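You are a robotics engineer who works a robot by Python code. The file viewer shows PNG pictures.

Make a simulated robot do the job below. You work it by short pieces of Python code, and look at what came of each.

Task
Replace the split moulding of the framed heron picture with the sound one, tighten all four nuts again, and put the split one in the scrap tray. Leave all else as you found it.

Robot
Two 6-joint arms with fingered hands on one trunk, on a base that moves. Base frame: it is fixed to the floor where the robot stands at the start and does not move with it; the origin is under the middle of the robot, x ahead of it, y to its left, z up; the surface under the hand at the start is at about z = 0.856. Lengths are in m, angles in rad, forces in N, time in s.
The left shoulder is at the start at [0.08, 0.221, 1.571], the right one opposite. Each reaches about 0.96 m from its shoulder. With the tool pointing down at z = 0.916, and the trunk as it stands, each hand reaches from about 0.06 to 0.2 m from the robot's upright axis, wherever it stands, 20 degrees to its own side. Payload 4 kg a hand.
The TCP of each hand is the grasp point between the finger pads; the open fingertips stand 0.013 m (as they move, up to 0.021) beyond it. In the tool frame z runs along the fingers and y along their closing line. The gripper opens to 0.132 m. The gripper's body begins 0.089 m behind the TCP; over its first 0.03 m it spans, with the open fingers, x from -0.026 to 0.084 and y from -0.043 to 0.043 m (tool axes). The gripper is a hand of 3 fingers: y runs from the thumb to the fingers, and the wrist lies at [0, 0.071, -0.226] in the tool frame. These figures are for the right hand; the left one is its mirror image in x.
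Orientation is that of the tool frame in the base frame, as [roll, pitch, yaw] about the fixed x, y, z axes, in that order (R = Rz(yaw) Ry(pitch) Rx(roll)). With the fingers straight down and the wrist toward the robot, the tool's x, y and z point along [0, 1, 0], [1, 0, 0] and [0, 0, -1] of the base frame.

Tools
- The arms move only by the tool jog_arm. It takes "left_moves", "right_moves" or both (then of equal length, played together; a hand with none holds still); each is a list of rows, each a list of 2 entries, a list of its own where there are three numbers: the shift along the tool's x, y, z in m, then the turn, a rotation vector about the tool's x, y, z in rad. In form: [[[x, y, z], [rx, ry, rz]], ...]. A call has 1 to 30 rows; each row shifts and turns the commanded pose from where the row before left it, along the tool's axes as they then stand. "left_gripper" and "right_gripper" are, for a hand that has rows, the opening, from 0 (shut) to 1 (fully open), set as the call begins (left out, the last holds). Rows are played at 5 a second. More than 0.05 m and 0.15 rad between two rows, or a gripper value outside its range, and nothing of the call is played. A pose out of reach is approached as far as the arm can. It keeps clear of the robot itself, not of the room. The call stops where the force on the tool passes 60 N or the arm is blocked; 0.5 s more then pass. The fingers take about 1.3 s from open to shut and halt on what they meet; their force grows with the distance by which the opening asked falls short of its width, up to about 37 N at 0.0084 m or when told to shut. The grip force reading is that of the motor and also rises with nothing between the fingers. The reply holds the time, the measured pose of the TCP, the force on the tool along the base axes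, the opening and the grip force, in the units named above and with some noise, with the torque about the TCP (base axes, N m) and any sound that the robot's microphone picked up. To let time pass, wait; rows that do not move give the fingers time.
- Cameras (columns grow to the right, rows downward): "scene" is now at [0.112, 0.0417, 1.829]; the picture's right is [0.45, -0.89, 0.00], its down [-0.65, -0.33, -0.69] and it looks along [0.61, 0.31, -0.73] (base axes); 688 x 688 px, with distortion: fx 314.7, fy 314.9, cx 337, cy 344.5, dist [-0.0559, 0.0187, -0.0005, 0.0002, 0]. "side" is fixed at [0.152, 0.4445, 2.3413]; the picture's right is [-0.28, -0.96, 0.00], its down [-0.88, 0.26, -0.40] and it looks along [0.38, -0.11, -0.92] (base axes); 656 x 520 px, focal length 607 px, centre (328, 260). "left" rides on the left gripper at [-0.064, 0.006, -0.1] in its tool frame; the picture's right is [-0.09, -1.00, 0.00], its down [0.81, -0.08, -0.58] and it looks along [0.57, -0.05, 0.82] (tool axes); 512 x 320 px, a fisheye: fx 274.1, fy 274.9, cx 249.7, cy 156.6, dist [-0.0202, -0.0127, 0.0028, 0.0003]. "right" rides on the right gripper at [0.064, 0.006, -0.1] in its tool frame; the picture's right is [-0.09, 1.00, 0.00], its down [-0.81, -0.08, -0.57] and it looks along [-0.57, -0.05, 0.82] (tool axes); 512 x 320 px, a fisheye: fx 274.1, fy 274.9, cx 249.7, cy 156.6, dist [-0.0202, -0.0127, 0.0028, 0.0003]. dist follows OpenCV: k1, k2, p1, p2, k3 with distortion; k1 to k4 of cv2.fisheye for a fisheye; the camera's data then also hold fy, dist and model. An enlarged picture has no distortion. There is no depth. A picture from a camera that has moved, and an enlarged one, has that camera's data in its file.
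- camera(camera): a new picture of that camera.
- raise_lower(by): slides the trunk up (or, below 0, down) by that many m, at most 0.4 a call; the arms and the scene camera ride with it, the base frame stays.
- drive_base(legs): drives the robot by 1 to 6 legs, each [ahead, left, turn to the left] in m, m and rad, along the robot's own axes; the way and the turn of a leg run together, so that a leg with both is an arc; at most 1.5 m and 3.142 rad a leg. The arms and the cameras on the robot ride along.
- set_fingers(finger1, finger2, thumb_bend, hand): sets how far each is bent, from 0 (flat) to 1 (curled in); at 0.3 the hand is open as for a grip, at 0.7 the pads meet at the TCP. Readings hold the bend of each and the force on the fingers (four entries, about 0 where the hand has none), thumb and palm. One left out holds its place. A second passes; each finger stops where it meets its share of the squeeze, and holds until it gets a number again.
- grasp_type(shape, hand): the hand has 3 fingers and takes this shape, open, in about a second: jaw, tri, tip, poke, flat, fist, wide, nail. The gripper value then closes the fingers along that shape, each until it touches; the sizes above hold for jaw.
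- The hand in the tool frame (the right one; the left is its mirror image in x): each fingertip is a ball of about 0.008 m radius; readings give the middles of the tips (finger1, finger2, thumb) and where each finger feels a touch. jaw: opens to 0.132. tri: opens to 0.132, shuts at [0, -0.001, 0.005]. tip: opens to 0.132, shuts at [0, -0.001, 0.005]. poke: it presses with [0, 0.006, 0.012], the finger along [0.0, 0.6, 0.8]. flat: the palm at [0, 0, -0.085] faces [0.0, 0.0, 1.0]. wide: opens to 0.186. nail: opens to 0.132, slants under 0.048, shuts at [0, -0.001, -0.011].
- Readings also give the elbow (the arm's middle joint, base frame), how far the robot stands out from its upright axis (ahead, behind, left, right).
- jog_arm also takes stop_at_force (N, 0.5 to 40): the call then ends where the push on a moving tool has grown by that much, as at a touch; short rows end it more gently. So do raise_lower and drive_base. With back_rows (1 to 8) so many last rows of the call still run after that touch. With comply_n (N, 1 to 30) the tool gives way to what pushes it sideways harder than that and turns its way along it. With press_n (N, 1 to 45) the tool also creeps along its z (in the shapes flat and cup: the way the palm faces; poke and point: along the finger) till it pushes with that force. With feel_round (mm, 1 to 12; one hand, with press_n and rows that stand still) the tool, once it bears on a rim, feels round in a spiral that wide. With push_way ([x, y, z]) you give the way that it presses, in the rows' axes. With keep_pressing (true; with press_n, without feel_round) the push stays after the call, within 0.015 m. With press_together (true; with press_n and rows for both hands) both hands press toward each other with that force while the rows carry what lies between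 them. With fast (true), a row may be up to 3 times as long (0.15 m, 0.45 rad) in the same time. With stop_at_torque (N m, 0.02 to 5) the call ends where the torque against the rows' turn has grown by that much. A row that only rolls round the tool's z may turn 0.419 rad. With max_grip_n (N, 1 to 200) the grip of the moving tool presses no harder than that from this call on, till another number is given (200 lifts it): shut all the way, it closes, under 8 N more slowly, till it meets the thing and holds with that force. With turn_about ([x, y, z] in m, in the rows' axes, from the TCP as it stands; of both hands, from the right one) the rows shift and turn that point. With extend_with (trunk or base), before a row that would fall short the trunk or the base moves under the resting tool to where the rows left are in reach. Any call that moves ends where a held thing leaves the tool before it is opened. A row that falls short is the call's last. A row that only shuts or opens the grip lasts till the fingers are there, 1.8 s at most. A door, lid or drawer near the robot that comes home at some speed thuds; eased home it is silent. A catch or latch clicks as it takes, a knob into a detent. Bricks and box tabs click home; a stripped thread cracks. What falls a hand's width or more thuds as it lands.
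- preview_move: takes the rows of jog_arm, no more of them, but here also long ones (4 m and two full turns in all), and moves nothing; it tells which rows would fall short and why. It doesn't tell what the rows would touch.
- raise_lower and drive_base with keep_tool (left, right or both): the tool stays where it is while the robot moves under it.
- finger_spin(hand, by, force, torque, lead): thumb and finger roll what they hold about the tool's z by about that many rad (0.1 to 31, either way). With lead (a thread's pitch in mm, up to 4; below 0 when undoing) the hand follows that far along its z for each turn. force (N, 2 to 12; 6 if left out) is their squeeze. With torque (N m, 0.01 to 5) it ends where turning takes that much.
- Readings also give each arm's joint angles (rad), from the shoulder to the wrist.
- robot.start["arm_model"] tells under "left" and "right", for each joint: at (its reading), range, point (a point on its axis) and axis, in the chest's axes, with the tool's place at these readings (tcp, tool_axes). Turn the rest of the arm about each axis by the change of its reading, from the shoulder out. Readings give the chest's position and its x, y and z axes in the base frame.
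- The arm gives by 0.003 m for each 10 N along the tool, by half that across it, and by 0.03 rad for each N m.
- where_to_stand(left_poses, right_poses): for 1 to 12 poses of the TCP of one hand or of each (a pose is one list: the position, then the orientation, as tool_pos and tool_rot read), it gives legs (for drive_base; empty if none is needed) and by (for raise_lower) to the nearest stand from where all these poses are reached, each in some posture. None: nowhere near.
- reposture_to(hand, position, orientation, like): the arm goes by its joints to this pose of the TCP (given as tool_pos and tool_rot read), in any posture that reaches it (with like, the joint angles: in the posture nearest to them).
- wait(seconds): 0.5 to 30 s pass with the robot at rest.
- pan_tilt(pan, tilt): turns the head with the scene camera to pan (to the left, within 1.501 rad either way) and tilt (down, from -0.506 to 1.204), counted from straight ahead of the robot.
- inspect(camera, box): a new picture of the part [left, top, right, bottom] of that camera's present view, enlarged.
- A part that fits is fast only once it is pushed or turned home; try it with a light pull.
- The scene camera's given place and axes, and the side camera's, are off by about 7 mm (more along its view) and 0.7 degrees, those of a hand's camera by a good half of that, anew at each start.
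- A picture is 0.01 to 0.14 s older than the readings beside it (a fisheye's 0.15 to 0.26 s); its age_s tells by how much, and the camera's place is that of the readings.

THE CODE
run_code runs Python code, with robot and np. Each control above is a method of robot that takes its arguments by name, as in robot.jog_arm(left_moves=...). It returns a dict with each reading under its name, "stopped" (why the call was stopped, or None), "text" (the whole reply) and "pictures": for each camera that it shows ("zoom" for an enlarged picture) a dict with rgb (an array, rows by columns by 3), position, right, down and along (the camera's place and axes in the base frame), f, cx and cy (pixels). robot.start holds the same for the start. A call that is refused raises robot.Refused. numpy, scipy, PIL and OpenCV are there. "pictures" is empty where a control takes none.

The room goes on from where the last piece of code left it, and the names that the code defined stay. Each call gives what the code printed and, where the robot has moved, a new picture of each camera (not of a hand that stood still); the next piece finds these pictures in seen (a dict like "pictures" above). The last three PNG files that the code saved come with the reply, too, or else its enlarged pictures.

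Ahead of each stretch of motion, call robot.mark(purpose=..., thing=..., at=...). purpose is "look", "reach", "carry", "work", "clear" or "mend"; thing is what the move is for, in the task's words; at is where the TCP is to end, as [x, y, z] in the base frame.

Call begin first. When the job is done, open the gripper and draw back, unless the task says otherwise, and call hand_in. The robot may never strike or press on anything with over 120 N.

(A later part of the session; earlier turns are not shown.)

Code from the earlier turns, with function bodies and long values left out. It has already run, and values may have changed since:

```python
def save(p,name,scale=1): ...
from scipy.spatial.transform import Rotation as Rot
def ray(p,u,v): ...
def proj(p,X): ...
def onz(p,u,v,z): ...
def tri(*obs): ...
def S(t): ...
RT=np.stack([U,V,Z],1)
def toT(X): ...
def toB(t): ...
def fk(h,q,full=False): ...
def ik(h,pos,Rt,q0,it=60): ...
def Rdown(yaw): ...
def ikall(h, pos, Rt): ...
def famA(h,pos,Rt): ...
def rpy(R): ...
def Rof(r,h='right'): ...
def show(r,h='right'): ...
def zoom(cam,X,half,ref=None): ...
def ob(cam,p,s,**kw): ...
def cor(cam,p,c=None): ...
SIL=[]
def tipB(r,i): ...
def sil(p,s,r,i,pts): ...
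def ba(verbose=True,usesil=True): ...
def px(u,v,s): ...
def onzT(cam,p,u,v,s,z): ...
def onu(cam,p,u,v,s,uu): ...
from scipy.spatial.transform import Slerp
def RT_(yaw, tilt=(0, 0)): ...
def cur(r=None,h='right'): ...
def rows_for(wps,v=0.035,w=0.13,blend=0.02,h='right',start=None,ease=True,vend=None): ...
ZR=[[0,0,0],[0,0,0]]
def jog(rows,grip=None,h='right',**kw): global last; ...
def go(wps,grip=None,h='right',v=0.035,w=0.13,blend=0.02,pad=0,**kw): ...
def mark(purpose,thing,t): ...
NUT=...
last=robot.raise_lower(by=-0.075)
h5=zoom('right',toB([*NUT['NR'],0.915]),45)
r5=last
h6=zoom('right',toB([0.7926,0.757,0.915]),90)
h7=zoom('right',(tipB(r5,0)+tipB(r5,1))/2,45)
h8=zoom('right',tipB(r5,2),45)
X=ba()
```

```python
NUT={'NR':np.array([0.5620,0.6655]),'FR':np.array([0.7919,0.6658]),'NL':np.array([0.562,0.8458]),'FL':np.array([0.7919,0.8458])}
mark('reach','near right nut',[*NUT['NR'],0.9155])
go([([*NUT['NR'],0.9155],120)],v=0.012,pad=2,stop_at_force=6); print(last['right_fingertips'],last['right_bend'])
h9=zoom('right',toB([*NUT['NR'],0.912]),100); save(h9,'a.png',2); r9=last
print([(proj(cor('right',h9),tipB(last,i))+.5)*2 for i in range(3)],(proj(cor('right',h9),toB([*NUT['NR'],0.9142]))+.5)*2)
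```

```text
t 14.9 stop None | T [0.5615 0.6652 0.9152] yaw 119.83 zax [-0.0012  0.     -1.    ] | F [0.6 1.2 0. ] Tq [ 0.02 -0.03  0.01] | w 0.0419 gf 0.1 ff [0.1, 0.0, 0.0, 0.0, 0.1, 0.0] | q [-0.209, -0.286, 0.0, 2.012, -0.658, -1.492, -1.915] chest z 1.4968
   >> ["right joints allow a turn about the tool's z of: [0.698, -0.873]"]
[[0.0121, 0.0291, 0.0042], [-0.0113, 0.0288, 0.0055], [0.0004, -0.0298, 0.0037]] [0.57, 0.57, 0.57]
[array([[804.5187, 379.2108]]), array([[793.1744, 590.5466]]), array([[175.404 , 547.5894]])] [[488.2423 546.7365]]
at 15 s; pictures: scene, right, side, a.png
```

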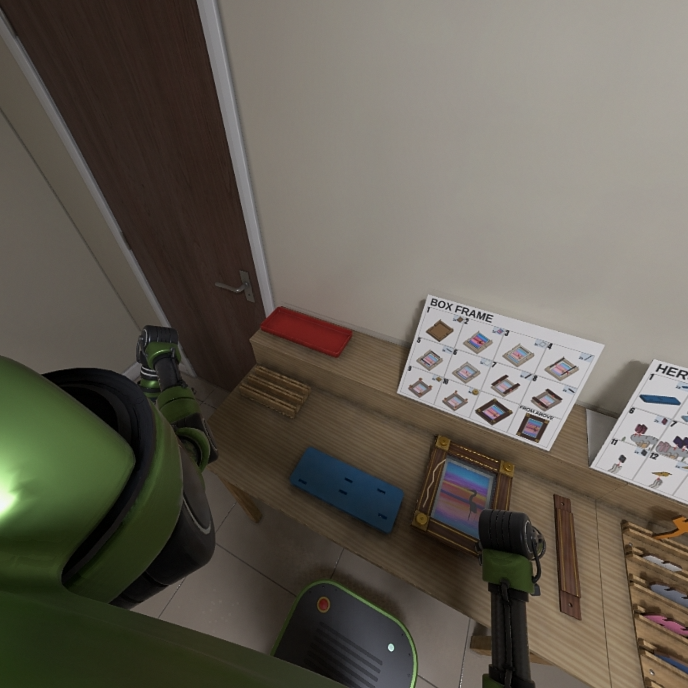

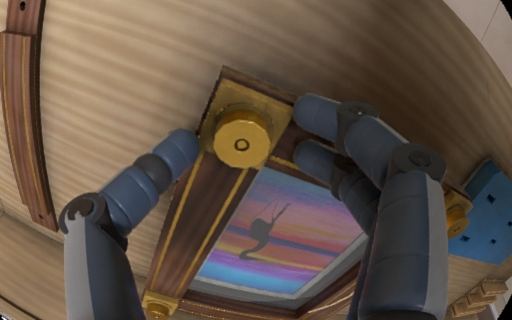

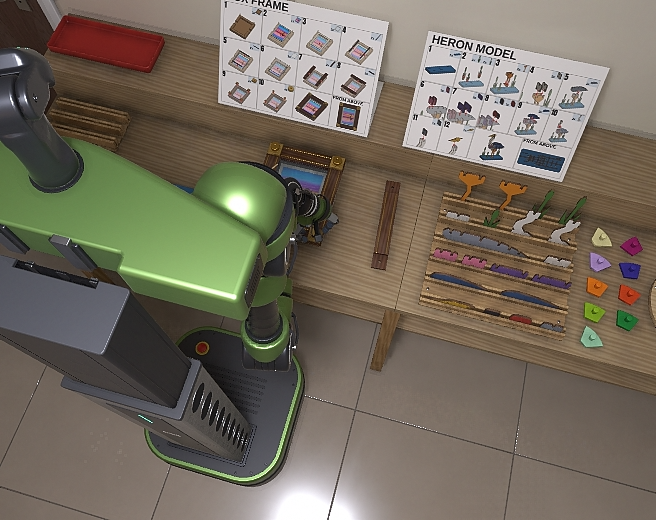

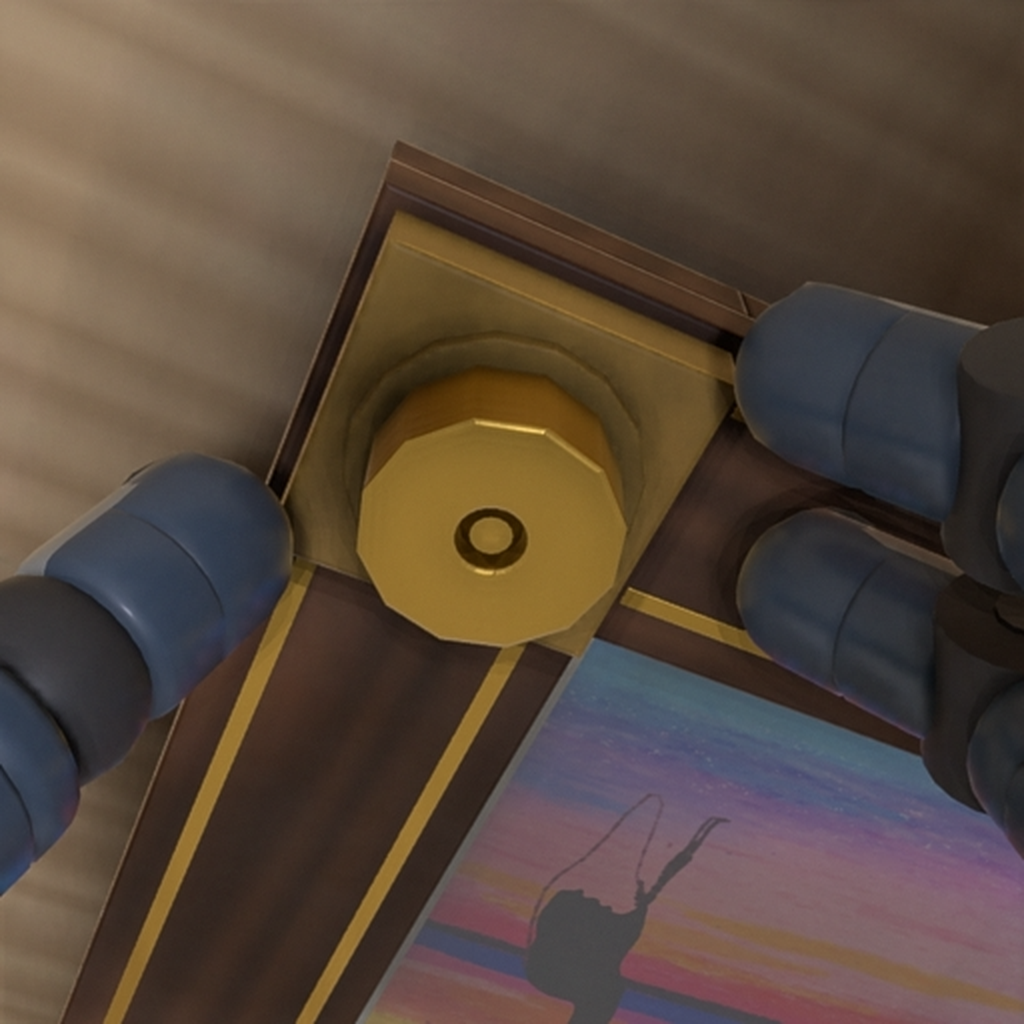

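```python
ob('right',h9,2,NR=(491,542),pNRnr=(395,245),pNRnl=(738,389),pNRfl=(582,657))
sil(h9,2,r9,0,[(734,372),(744,336),(772,306),(741,412),(765,446)])
sil(h9,2,r9,1,[(737,596),(746,558),(772,526),(745,628),(770,656)])
sil(h9,2,r9,2,[(294,540),(283,503),(258,473),(220,456),(290,574),(273,606)])
X=ba()
print([(proj(cor('right',h9),tipB(r9,i))+.5)*2 for i in range(3)])
for p,T,u,v in SIL:
    o,d=ray(cor('right',p),u,v); w=T-o; print(round(np.linalg.norm(w-(w@d)*d)*1000,1),end=' ')
print(); print('nut in tool',Rof(r9).T@(onz(cor('right',h9),*px(491,542,2),X['NR'][2])-cur(r9)[0]))
```

```text
cost 36.781824120470304 n 230 rad 0.008244506967752231
scene [-1.1084  1.1436 -8.5208] [ 0.2393 -0.2932  0.3568]
side [ 1.4039 -0.2452  0.8782] [-0.048   0.2674  0.0618]
right [ 0.9592  0.6677 -1.0334] [ 0.4977 -0.1898  0.0649]
FL [0.7916 0.8436 0.9152] [0.0003, 0.0002, 0.0006, 0.0007, 0.0003, 0.0003]
FR [0.7918 0.664  0.9151] [0.0001, 0.0002, 0.0003, 0.0003, 0.0002, 0.0003, 0.0003]
NL [0.5619 0.8438 0.9158] [0.0002, 0.0006, 0.0004, 0.0004]
NR [0.5622 0.6636 0.9156] [0.0003, 0.0002, 0.0002, 0.0002, 0.0004, 0.0005, 0.0001]
bluespot [0.485  0.792  0.8524] [0.0001, 0.0001]
crack0 [0.5965 0.8463 0.8953] [0.0002, 0.0002]
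crack1 [0.7469 0.8246 0.8948] [0.0005, 0.0004, 0.0004, 0.0001, 0.0002, 0.0002]
holeF [0.78   0.5002 0.8571] [0.0002, 0.0002, 0.0003]
holeN [0.5503 0.4842 0.8574] [0.0003, 0.0004, 0.0002]
mNRnr [0.5426 0.6437 0.8948] [0.0002, 0.0002]
pFRfl [0.8098 0.6817 0.9021] [0.0005, 0.0005, 0.0]
pFRfr [0.8089 0.6459 0.9026] [0.0005, 0.0003, 0.0006, 0.0003, 0.0001]
pFRnl [0.7718 0.6809 0.9032] [0.0003, 0.0004, 0.0006, 0.0004]
pFRnr [0.7747 0.6462 0.9006] [0.0001, 0.0004, 0.0004]
pNRfl [0.5801 0.6818 0.9021] [0.0005, 0.0006, 0.0004]
pNRfr [0.5799 0.6455 0.9034] [0.0003, 0.0005, 0.0006, 0.0005]
pNRnl [0.5441 0.6813 0.903 ] [0.0003, 0.0008, 0.0005, 0.0004]
pNRnr [0.5448 0.6461 0.9012] [0.0001, 0.0001, 0.0001]
rackNR [0.6917 1.2964 0.8576] [0.0003, 0.0003]
screw [0.5077 0.3449 0.859 ] [0.0, 0.0]
seamFront [0.4343 0.4153 0.8504] [0.0006, 0.0006]
sheetNL [0.8391 1.0133 0.9877] [0.0002, 0.0002]
shelfCorner [0.8319 1.5472 0.9819] [0.0001, 0.0001]
slot1 [0.5219 1.1626 0.8774] [0.0003, 0.0003]
slot4 [0.5928 0.9581 0.8777] [0.0003, 0.0003]
slot5 [0.5343 0.9322 0.8786] [0.0004, 0.0004]
spot [0.5087 0.5914 0.8501] [0.0002, 0.0002]
yellow [0.6028 1.4281 0.8531] [0.0003, 0.0003]
[array([[824.3651, 376.4143]]), array([[810.84  , 585.5748]]), array([[201.7061, 543.0949]])]
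10.4 8.5 7.1 5.9 5.9 9.3 9.3 8.7 8.0 9.6 9.6 9.0 8.4 7.9 7.9 7.7 7.8 7.9 7.3 6.9 7.0 7.7 8.1 8.8 8.6 8.6 8.5 8.9 9.1 
nut in tool [ 0.0005 -0.0017 -0.0004]
at 15 s; pictures: none, as the robot has not moved
```

```python
NUT={'NR':np.array([0.5622,0.6637]),'FR':np.array([0.7918,0.6639]),'NL':np.array([0.5620,0.8438]),'FL':np.array([0.7918,0.8437])}
def spin(by,**kw):
    global last
    last=robot.finger_spin(hand='right',by=by,**kw); show(last)
    print('   >>',[l for l in last['text'].split('\n') if not l.startswith(('left_','right_','clock','trunk tr','robot x','stands','chest','head'))],last['right_fingertips'])
    return last
go([([*NUT['NR'],0.9160],120)],grip=0.034)
mark('work','near right nut',[*NUT['NR'],0.917])
spin(-3.14,lead=-1.0,force=8)
h10=zoom('right',toB([*NUT['NR'],0.912]),100); save(h10,'a.png',2); r10=last
```

```text
t 15.7 stop None | T [0.5627 0.6641 0.9159] yaw 120.29 zax [-0.0027 -0.0034 -1.    ] | F [ 1.7 -4.  -0.8] Tq [ 0.02  0.01 -0.02] | w 0.0291 gf 0.1 ff [1.4, 0.8, 0.0, 0.1, 5.3, 0.0] | q [-0.204, -0.281, 0.0, 2.012, -0.658, -1.485, -1.929] chest z 1.4968
   >> ["right joints allow a turn about the tool's z of: [0.698, -0.873]"]
t 49.0 stop None | T [0.5625 0.668  0.9172] yaw 150.21 zax [ 0.0031 -0.0018 -1.    ] | F [-0.   1.7  0.4] Tq [-0.02 -0.    0.  ] | w 0.0267 gf 0.0 ff [0.1, 0.0, 0.0, 0.0, 0.1, 0.0] | q [-0.134, -0.367, 0.0, 2.077, -0.44, -1.155, -2.429] chest z 1.4968
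   >> ['fingers rolled: -3.142', 'strokes: 4'] [[0.0118, 0.0222, 0.0056], [-0.0114, 0.0206, 0.0047], [0.0, -0.0234, 0.0042]]
at 49 s; pictures: scene, right, side, a.png
```

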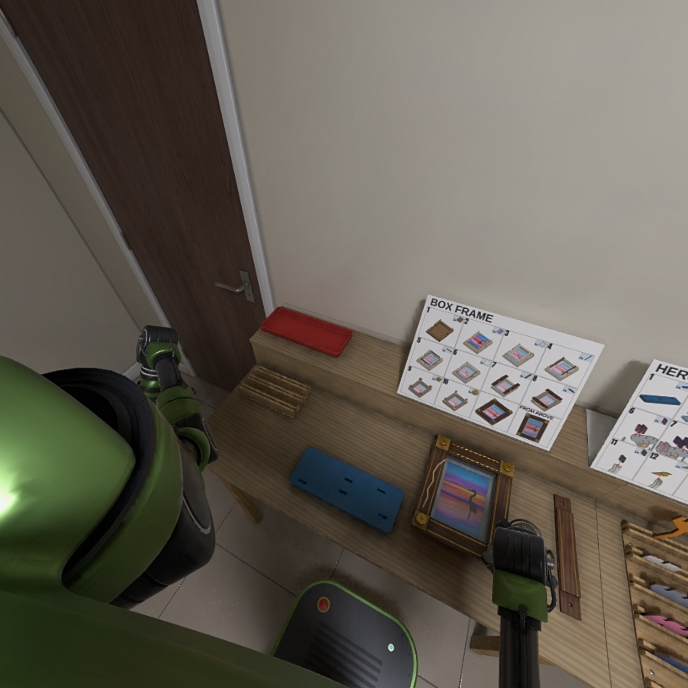

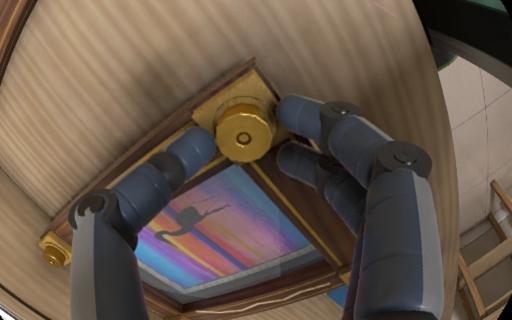

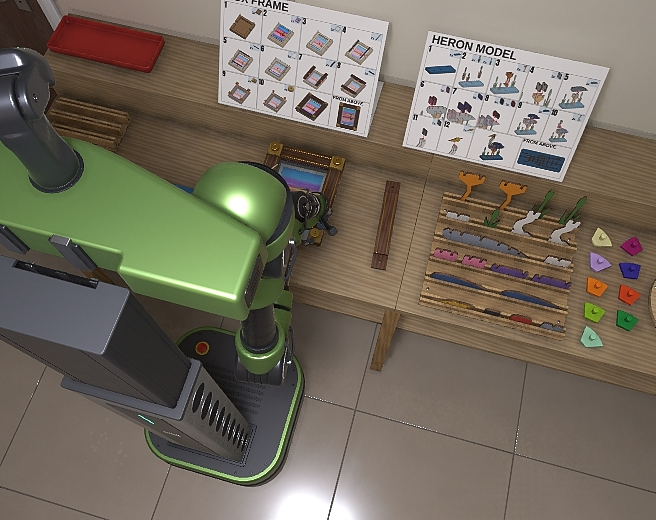

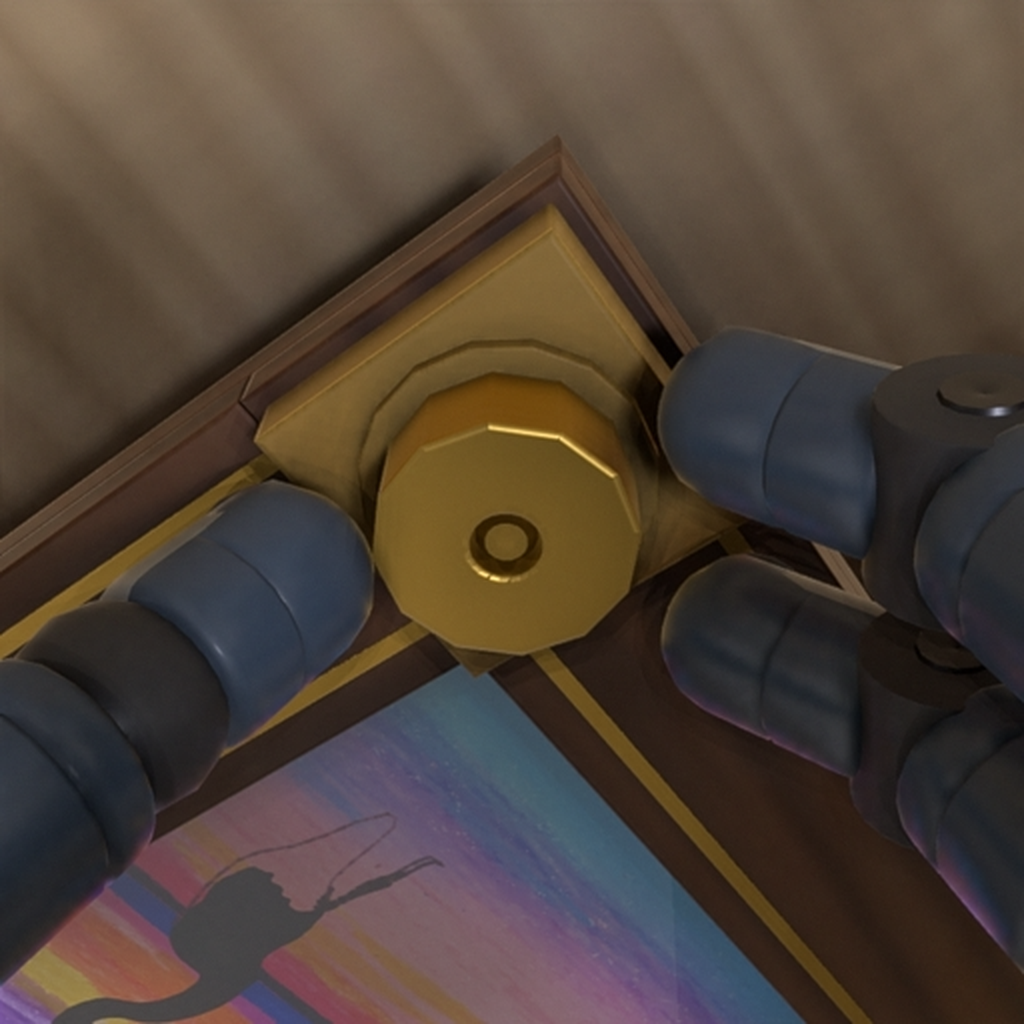

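```python
h11=zoom('right',toB([*NUT['NR'],0.912]),43); save(h11,'a.png',2)
s2=zoom('scene',toB([0.68,0.755,0.90]),72); save(s2,'b.png',1.5)
print('nut now',onzT('right',h10,505,548,2,0.9158))
print({k:(proj(cor('scene',s2),toB([*v,0.9153]))[0]+.5)*1.5 for k,v in NUT.items()})
d1=zoom('side',toB([*NUT['FR'],0.91]),55); save(d1,'c.png',1.5)
print({k:(proj(cor('side',d1),toB([*v,0.9153]))[0]+.5)*1.5 for k,v in NUT.items()})
```

```text
nut now [0.5625 0.6632 0.9158]
{'NR': array([760.5473, 956.8021]), 'FR': array([827.7712, 331.097 ]), 'NL': array([222.0528, 689.161 ]), 'FL': array([370.8214, 144.2875])}
{'NR': array([ 271.7493, 1032.1529]), 'FR': array([470.2384, 383.7054]), 'NL': array([-317.1279,  889.3773]), 'FL': array([-88.9324, 254.8771])}
at 49 s; pictures: a.png, b.png, c.png
```

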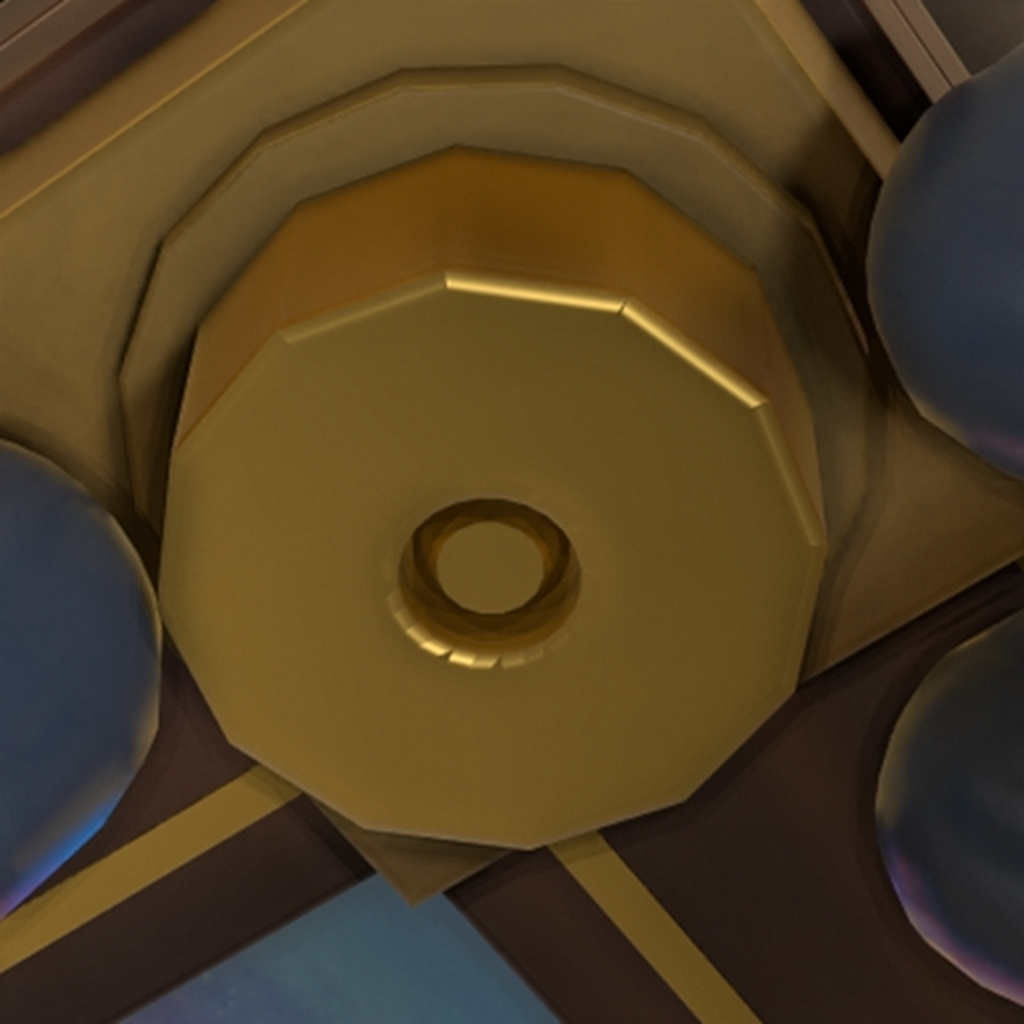

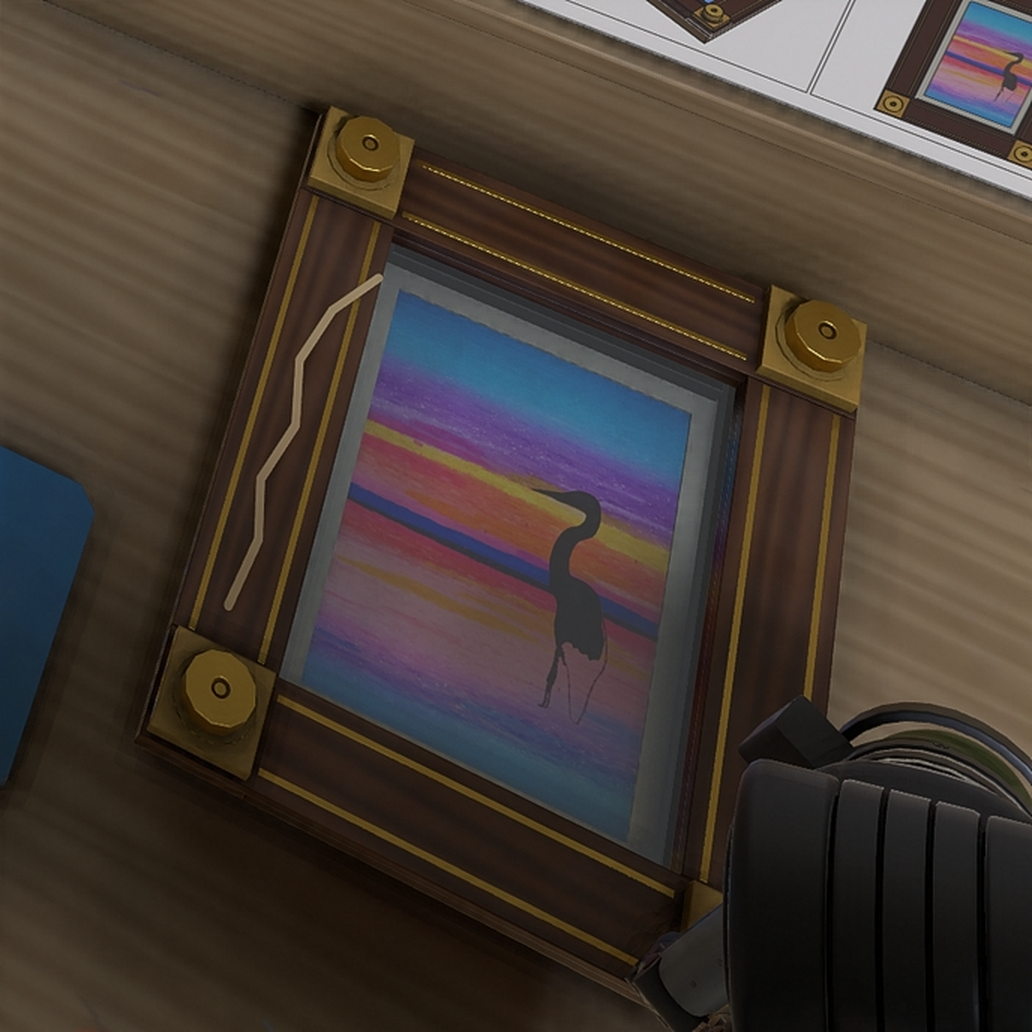

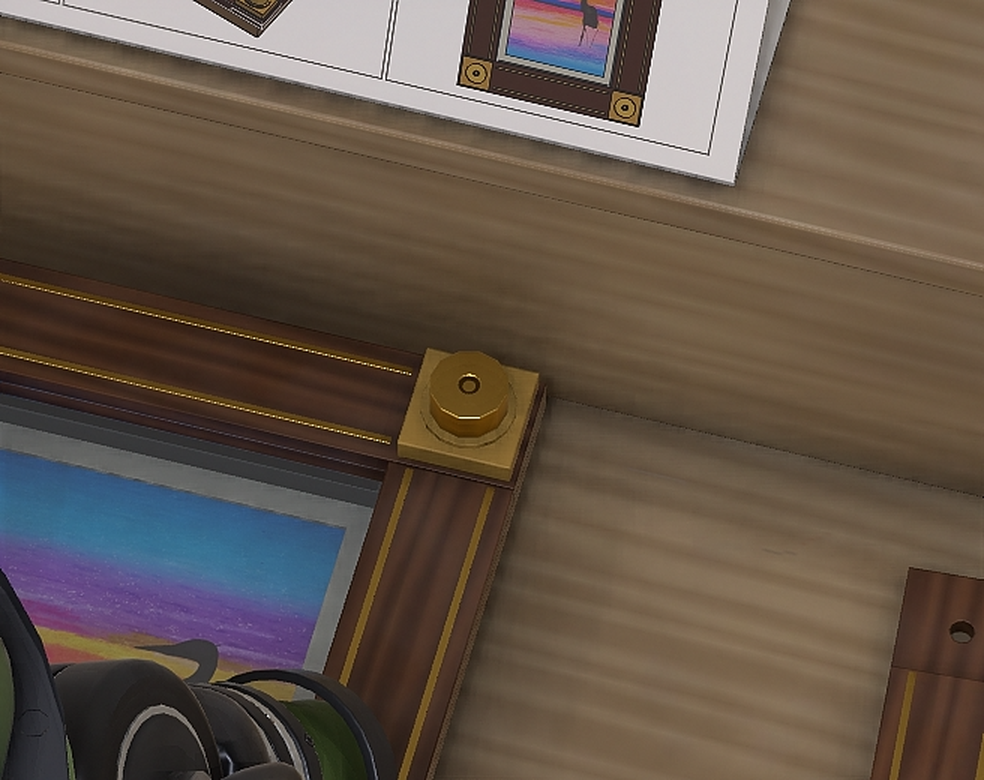

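```python
mark('work','near right nut',[*NUT['NR'],0.916])
go([([*NUT['NR'],0.9160],88)],grip=0.040,w=0.15,pad=1)
jog([ZR],grip=0.0,max_grip_n=40); print(last['right_fingertips'])
h12=zoom('right',toB([*NUT['NR'],0.912]),100); save(h12,'a.png',1.5); r12=last
jog([[[0,0,0],[0,0,-0.1]]]*3,stop_at_torque=0.8); print(last['right_fingertips'])
h13=zoom('right',toB([*NUT['NR'],0.912]),100); save(h13,'b.png',1.5); r13=last
```

```text
t 51.4 stop None | T [0.5611 0.6635 0.9163] yaw 88.15 zax [ 0.0038 -0.0047 -1.    ] | F [-0.   0.4  0.8] Tq [-0.01  0.02 -0.02] | w 0.0405 gf 0.0 ff [0.0, 0.0, 0.0, 0.1, 0.0, 0.0] | q [-0.209, -0.185, 0.0, 1.927, -0.712, -1.852, -1.499] chest z 1.4968
   >> ["right joints allow a turn about the tool's z of: [0.175, -1.396]"]
t 53.4 stop None | T [0.5608 0.6635 0.916 ] yaw 88.03 zax [ 0.002   0.0005 -1.    ] | F [-2.6 -1.  -0.2] Tq [ 0.26 -0.06 -0.2 ] | w 0.0173 gf 37.1 ff [11.6, 14.1, 0.0, 0.1, 25.7, 0.1] | q [-0.206, -0.185, 0.0, 1.927, -0.707, -1.85, -1.497] chest z 1.4968
   >> ["right joints allow a turn about the tool's z of: [0.175, -1.396]"]
[[0.012, 0.016, 0.005], [-0.0119, 0.0168, 0.0054], [0.0, -0.0157, 0.0031]]
t 54.6 stop None | T [0.5619 0.6593 0.919 ] yaw 104.77 zax [-0.0014 -0.0103 -0.9999] | F [-1.9 -8.5  9.2] Tq [-0.21 -0.01 -0.12] | w 0.0172 gf 37.3 ff [14.9, 17.5, 0.0, 0.1, 53.8, 0.0] | q [-0.211, -0.234, 0.0, 1.979, -0.712, -1.672, -1.73] chest z 1.4954
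   >> ["right joints allow a turn about the tool's z of: [0.524, -1.047]"]
[[0.0119, 0.0135, 0.005], [-0.0113, 0.0157, 0.0051], [0.0009, -0.008, -0.0021]]
at 55 s; pictures: scene, right, side, a.png, b.png
```

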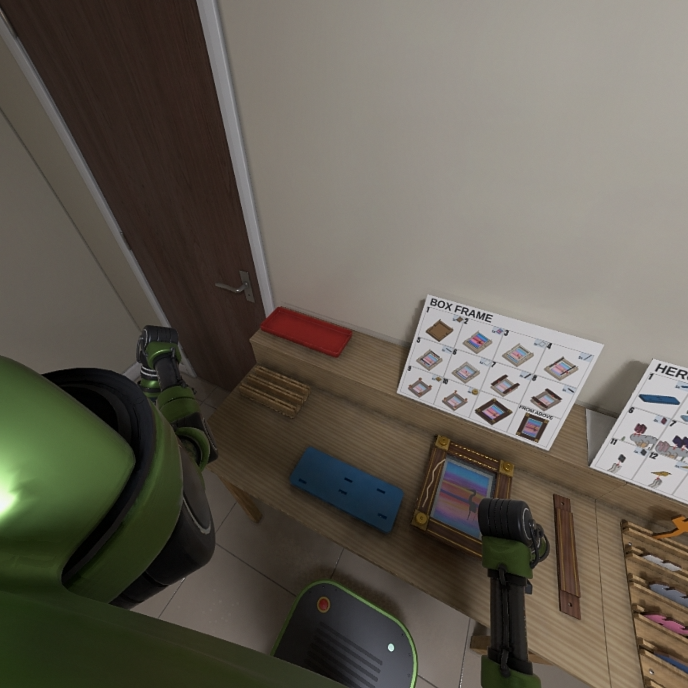

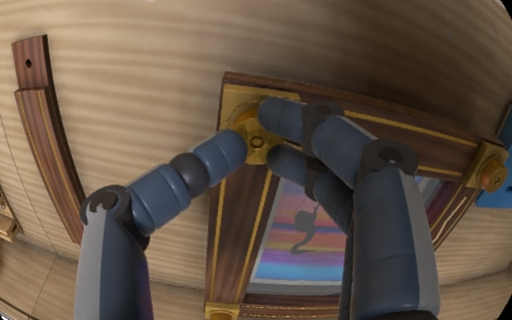

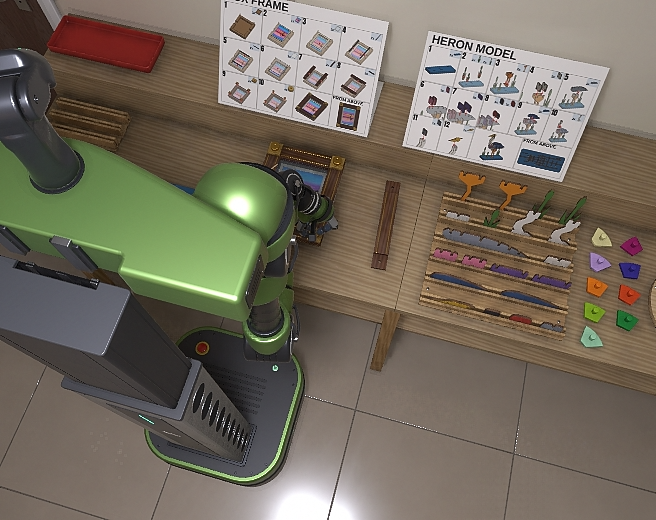

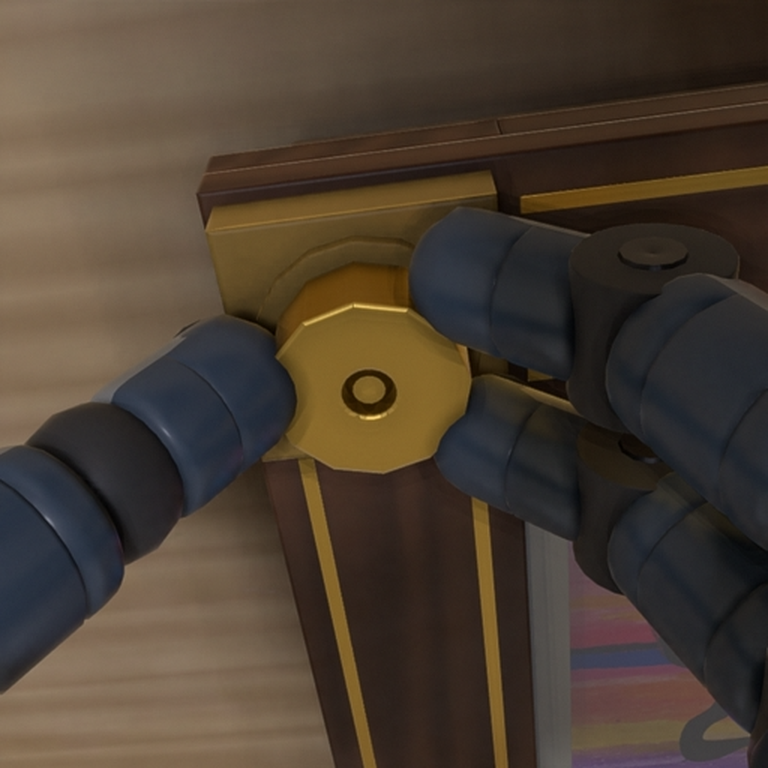

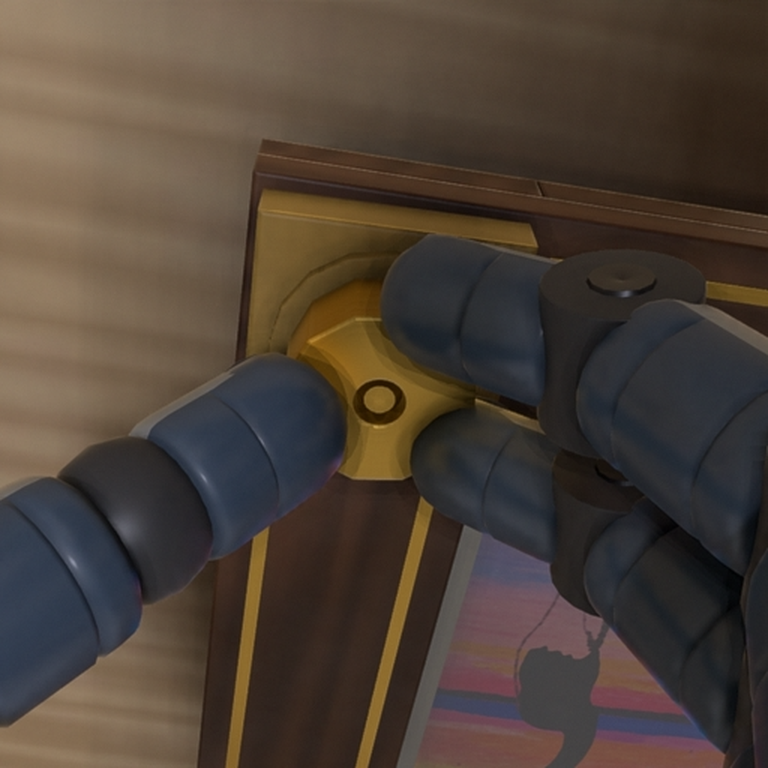

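```python
mark('mend','near right nut',[*NUT['NR'],0.914])
jog([ZR],grip=0.030); print(last['right_fingertips'])
print(cur()[0])
```

```text
t 56.6 stop None | T [0.5614 0.6598 0.9202] yaw 104.66 zax [-0.0035 -0.0181 -0.9998] | F [0.5 0.1 0.5] Tq [-0.02 -0.   -0.02] | w 0.0302 gf 0.0 ff [0.0, 0.0, 0.1, 0.0, 0.0, 0.1] | q [-0.211, -0.236, 0.0, 1.981, -0.717, -1.676, -1.728] chest z 1.4954
   >> ["right joints allow a turn about the tool's z of: [0.524, -1.047]"]
[[0.0121, 0.023, 0.0049], [-0.0122, 0.0228, 0.0042], [-0.0003, -0.0246, 0.0048]]
[0.8225 0.2721 0.9202]
at 57 s; pictures: scene, right, side
```

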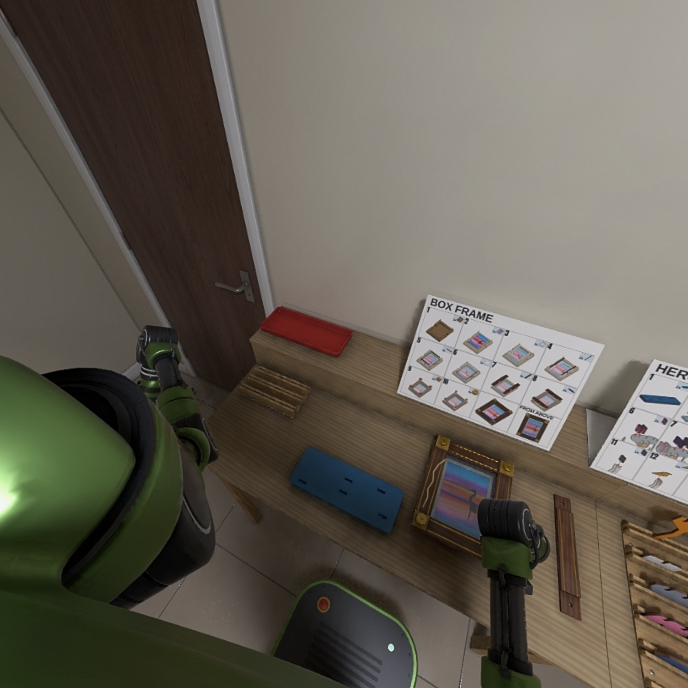

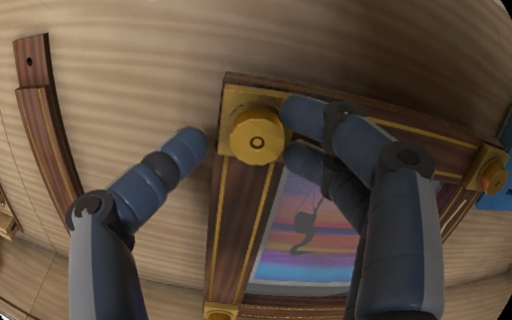

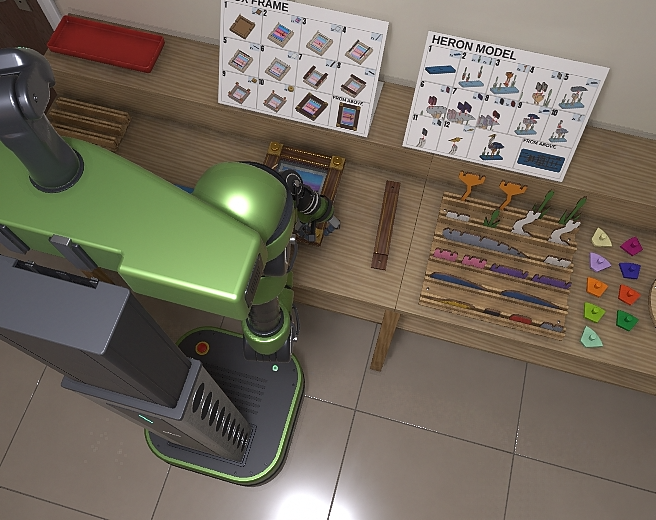

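```python
go([([*NUT['NR'],0.9165],100)],pad=1)
go([([*NUT['NR'],0.9105],100)],v=0.001,stop_at_force=2.5); print(last['right_fingertips'])
print([l for l in last['text'].split('\n') if 'touch' in l])
h14=zoom('right',toB([*NUT['NR'],0.912]),100); save(h14,'a.png',1.5); r14=last
print('nut',(proj(cor('right',h14),toB([*NUT['NR'],0.9156]))+.5)*1.5)
```

```text
t 57.3 stop None | T [0.5627 0.666  0.9116] yaw 100.58 zax [ 0.0045  0.0086 -1.    ] | F [-0.1  0.3 -0.5] Tq [ 0.   -0.02  0.02] | w 0.0297 gf 0.0 ff [0.0, 0.0, 0.1, 0.0, 0.1, 0.0] | q [-0.213, -0.223, 0.0, 1.955, -0.695, -1.702, -1.649] chest z 1.4954
   >> ["right joints allow a turn about the tool's z of: [0.349, -1.222]"]
t 58.4 stop None | T [0.5633 0.6649 0.9098] yaw 100.12 zax [-0.0025  0.0083 -1.    ] | F [-0.1  0.   2.8] Tq [ 0.05  0.07 -0.02] | w 0.03 gf 0.1 ff [0.0, 0.1, 0.1, 0.1, 0.0, 0.0] | q [-0.208, -0.218, 0.0, 1.946, -0.696, -1.707, -1.651] chest z 1.4954
   >> ["right joints allow a turn about the tool's z of: [0.349, -1.222]"]
[[0.0123, 0.0235, 0.0048], [-0.0122, 0.0228, 0.0042], [0.0005, -0.0235, 0.0048]]
[]
nut [[381.8511 412.7807]]
at 59 s; pictures: scene, right, side, a.png
```

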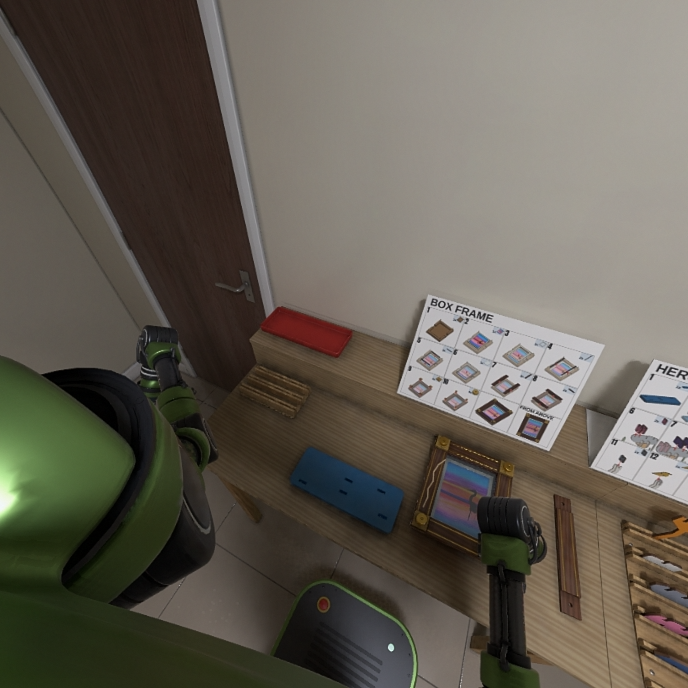

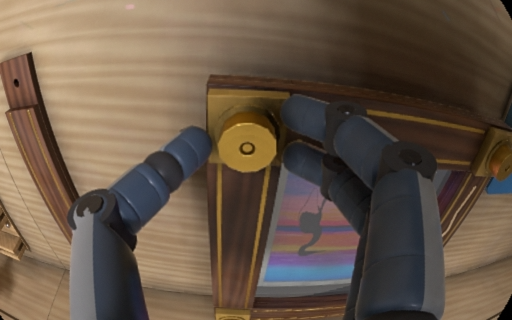

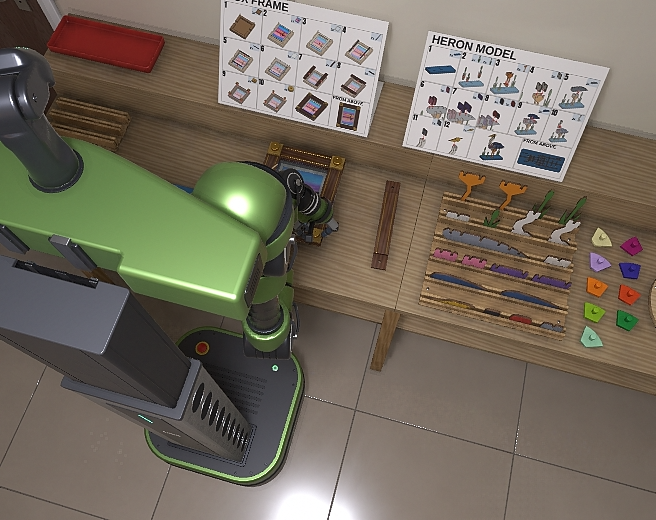

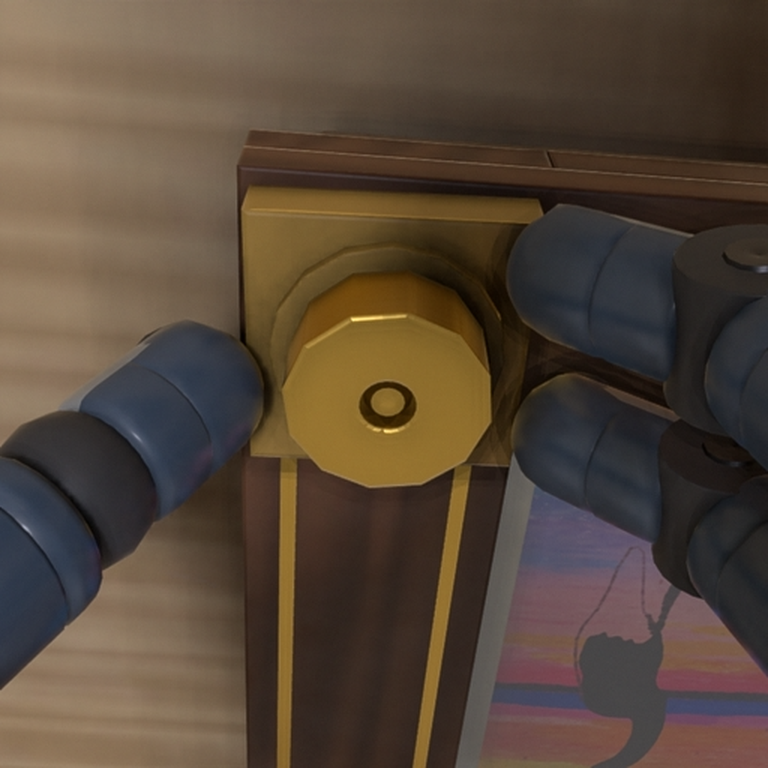

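```python
mark('work','near right nut',[*NUT['NR'],0.9115])
go([([0.5623,0.6632,0.9115],RT_(100))],grip=0.0,max_grip_n=30,pad=1); print(last['right_fingertips'])
h15=zoom('right',toB([*NUT['NR'],0.912]),100); save(h15,'a.png',1.5); r15=last
jog([[[0,0,0],[0,0,-0.08]]]*3+[ZR],stop_at_torque=0.8); print(last['right_fingertips'])
h16=zoom('right',toB([*NUT['NR'],0.912]),100); save(h16,'b.png',1.5); r16=last
```

```text
t 59.5 stop None | T [0.5618 0.6605 0.9138] yaw 100.01 zax [ 0.0008 -0.0045 -1.    ] | F [-1.3 -3.5  7.4] Tq [-0.1  -0.   -0.02] | w 0.0152 gf 21.1 ff [0.8, 0.9, 0.0, 0.0, 1.9, 0.0] | q [-0.209, -0.22, 0.0, 1.955, -0.709, -1.714, -1.655] chest z 1.4955
   >> ["right joints allow a turn about the tool's z of: [0.349, -1.222]"]
[[0.0115, 0.022, 0.0051], [-0.012, 0.0204, 0.0057], [0.0005, -0.0147, 0.0046]]
t 61.0 stop None | T [0.5626 0.6621 0.9162] yaw 113.29 zax [ 0.016  -0.022  -0.9996] | F [2.  2.9 8.2] Tq [ 0.12 -0.06 -0.09] | w 0.0153 gf 30.2 ff [0.0, 0.0, 0.0, 0.0, 0.1, 0.0] | q [-0.222, -0.271, 0.0, 1.995, -0.705, -1.555, -1.812] chest z 1.4961
   >> ["right joints allow a turn about the tool's z of: [0.698, -1.047]"]
[[0.0115, 0.0156, 0.0042], [-0.0125, 0.0137, 0.0044], [0.0, -0.0022, -0.0024]]
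at 61 s; pictures: scene, right, side, a.png, b.png
```

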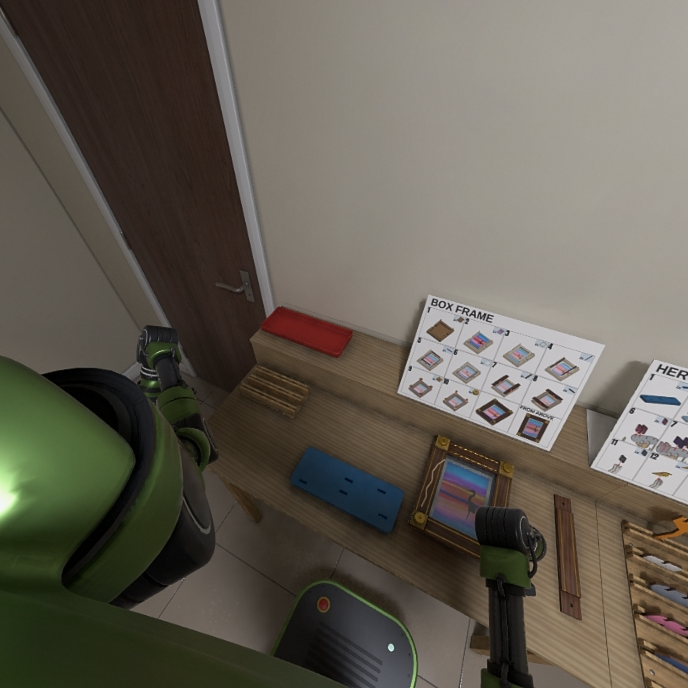

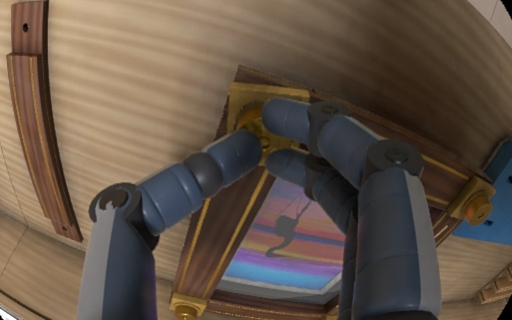

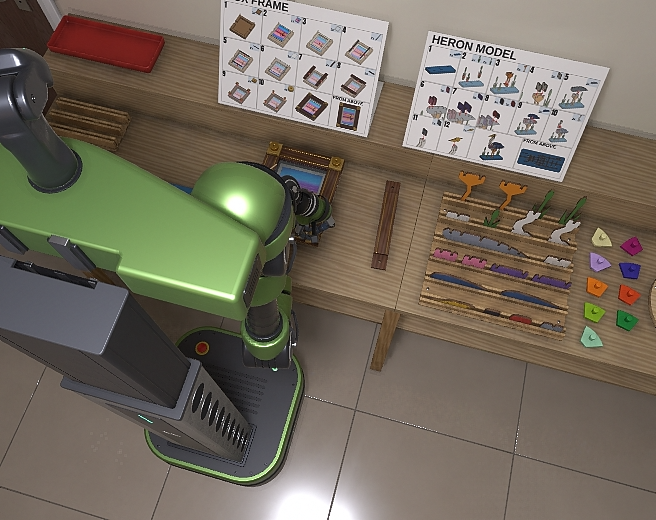

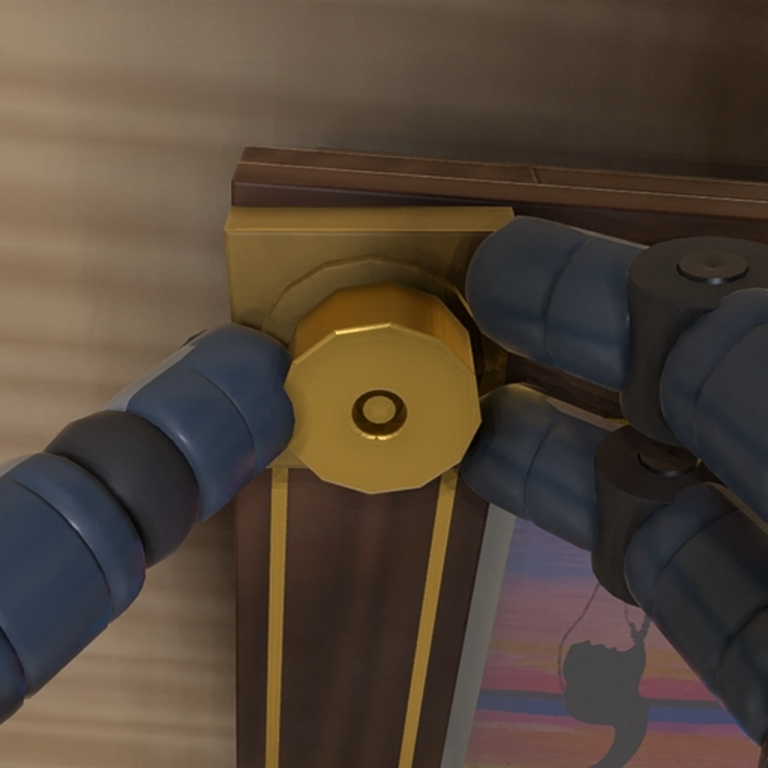

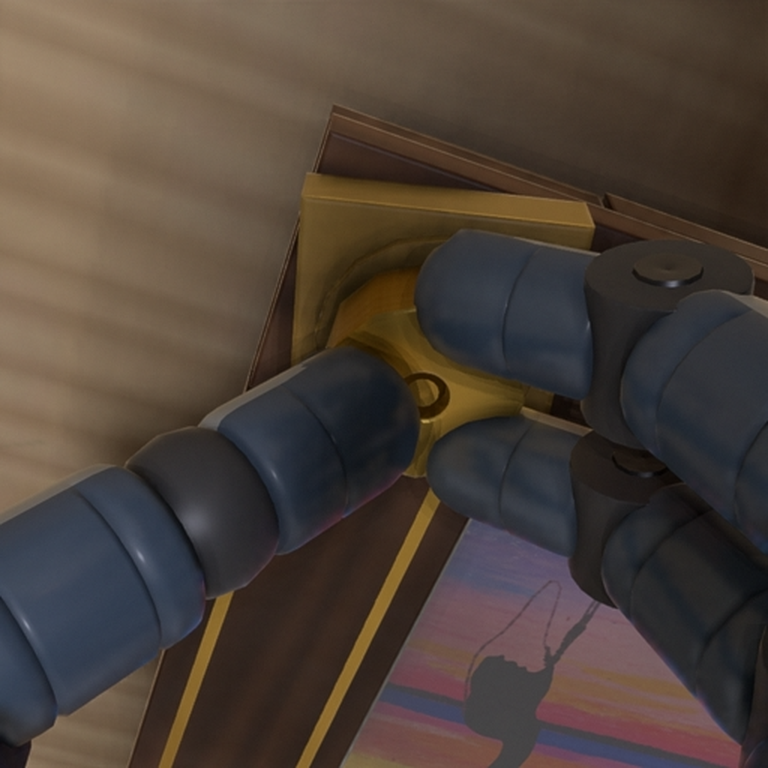

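```python
for rr in (r12,r13,r15,r16): print([l for l in rr['text'].split('\n') if l.startswith('right_') and not l.startswith(('right_tool','right_ft','right_elb','right_joint'))])
mark('mend','near right nut',[*NUT['NR'],0.914])
jog([ZR]*3,grip=0.032); print(last['right_fingertips'])
h17=zoom('right',toB([*NUT['NR'],0.912]),43); save(h17,'a.png',2); r17=last
```

```text
['right_mean force: [-0.3, -0.14, 0.03]', 'right_width: 0.0173', 'right_grasp_force: 37.1', 'right_shape: tip', 'right_bend: [0.66, 0.65, 0.65]', 'right_finger forces: [11.6, 14.1, 0.0, 0.1, 25.7, 0.1]', 'right_fingertips: [[0.012, 0.016, 0.005], [-0.0119, 0.0168, 0.0054], [0.0, -0.0157, 0.0031]]', 'right_touch: [[0.0076, 0.013, 0.0115], [-0.0074, 0.015, 0.013], [-0.0017, -0.0112, 0.0029]]']
['right_width: 0.0172', 'right_grasp_force: 37.3', 'right_shape: tip', 'right_bend: [0.67, 0.65, 0.66]', 'right_finger forces: [14.9, 17.5, 0.0, 0.1, 53.8, 0.0]', 'right_fingertips: [[0.0119, 0.0135, 0.005], [-0.0113, 0.0157, 0.0051], [0.0009, -0.008, -0.0021]]', 'right_touch: [[0.007, 0.0137, 0.013], [-0.0077, 0.0147, 0.0117], [-0.0017, -0.0072, 0.0062]]']
['right_width: 0.0152', 'right_grasp_force: 21.1', 'right_shape: tip', 'right_bend: [0.61, 0.63, 0.68]', 'right_finger forces: [0.8, 0.9, 0.0, 0.0, 1.9, 0.0]', 'right_fingertips: [[0.0115, 0.022, 0.0051], [-0.012, 0.0204, 0.0057], [0.0005, -0.0147, 0.0046]]', 'right_touch: [[0.0154, 0.0217, 0.0143], [-0.0073, 0.0187, 0.0138], [-0.005, -0.0161, 0.0141]]']
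['right_width: 0.0153', 'right_grasp_force: 30.2', 'right_shape: tip', 'right_bend: [0.67, 0.67, 0.86]', 'right_finger forces: [0.0, 0.0, 0.0, 0.0, 0.1, 0.0]', 'right_fingertips: [[0.0115, 0.0156, 0.0042], [-0.0125, 0.0137, 0.0044], [0.0, -0.0022, -0.0024]]']
t 63.5 stop None | T [0.5627 0.6619 0.916 ] yaw 113.47 zax [ 0.0156 -0.0233 -0.9996] | F [-0.  -0.1  0.4] Tq [ 0.01 -0.01 -0.03] | w 0.0322 gf 0.0 ff [0.1, 0.0, 0.1, 0.0, 0.0, 0.1] | q [-0.227, -0.271, 0.0, 1.995, -0.71, -1.559, -1.81] chest z 1.4963
   >> ["right joints allow a turn about the tool's z of: [0.698, -1.047]"]
[[0.0123, 0.0236, 0.0051], [-0.0112, 0.0243, 0.0051], [0.0, -0.0246, 0.004]]
at 64 s; pictures: scene, right, side, a.png
```

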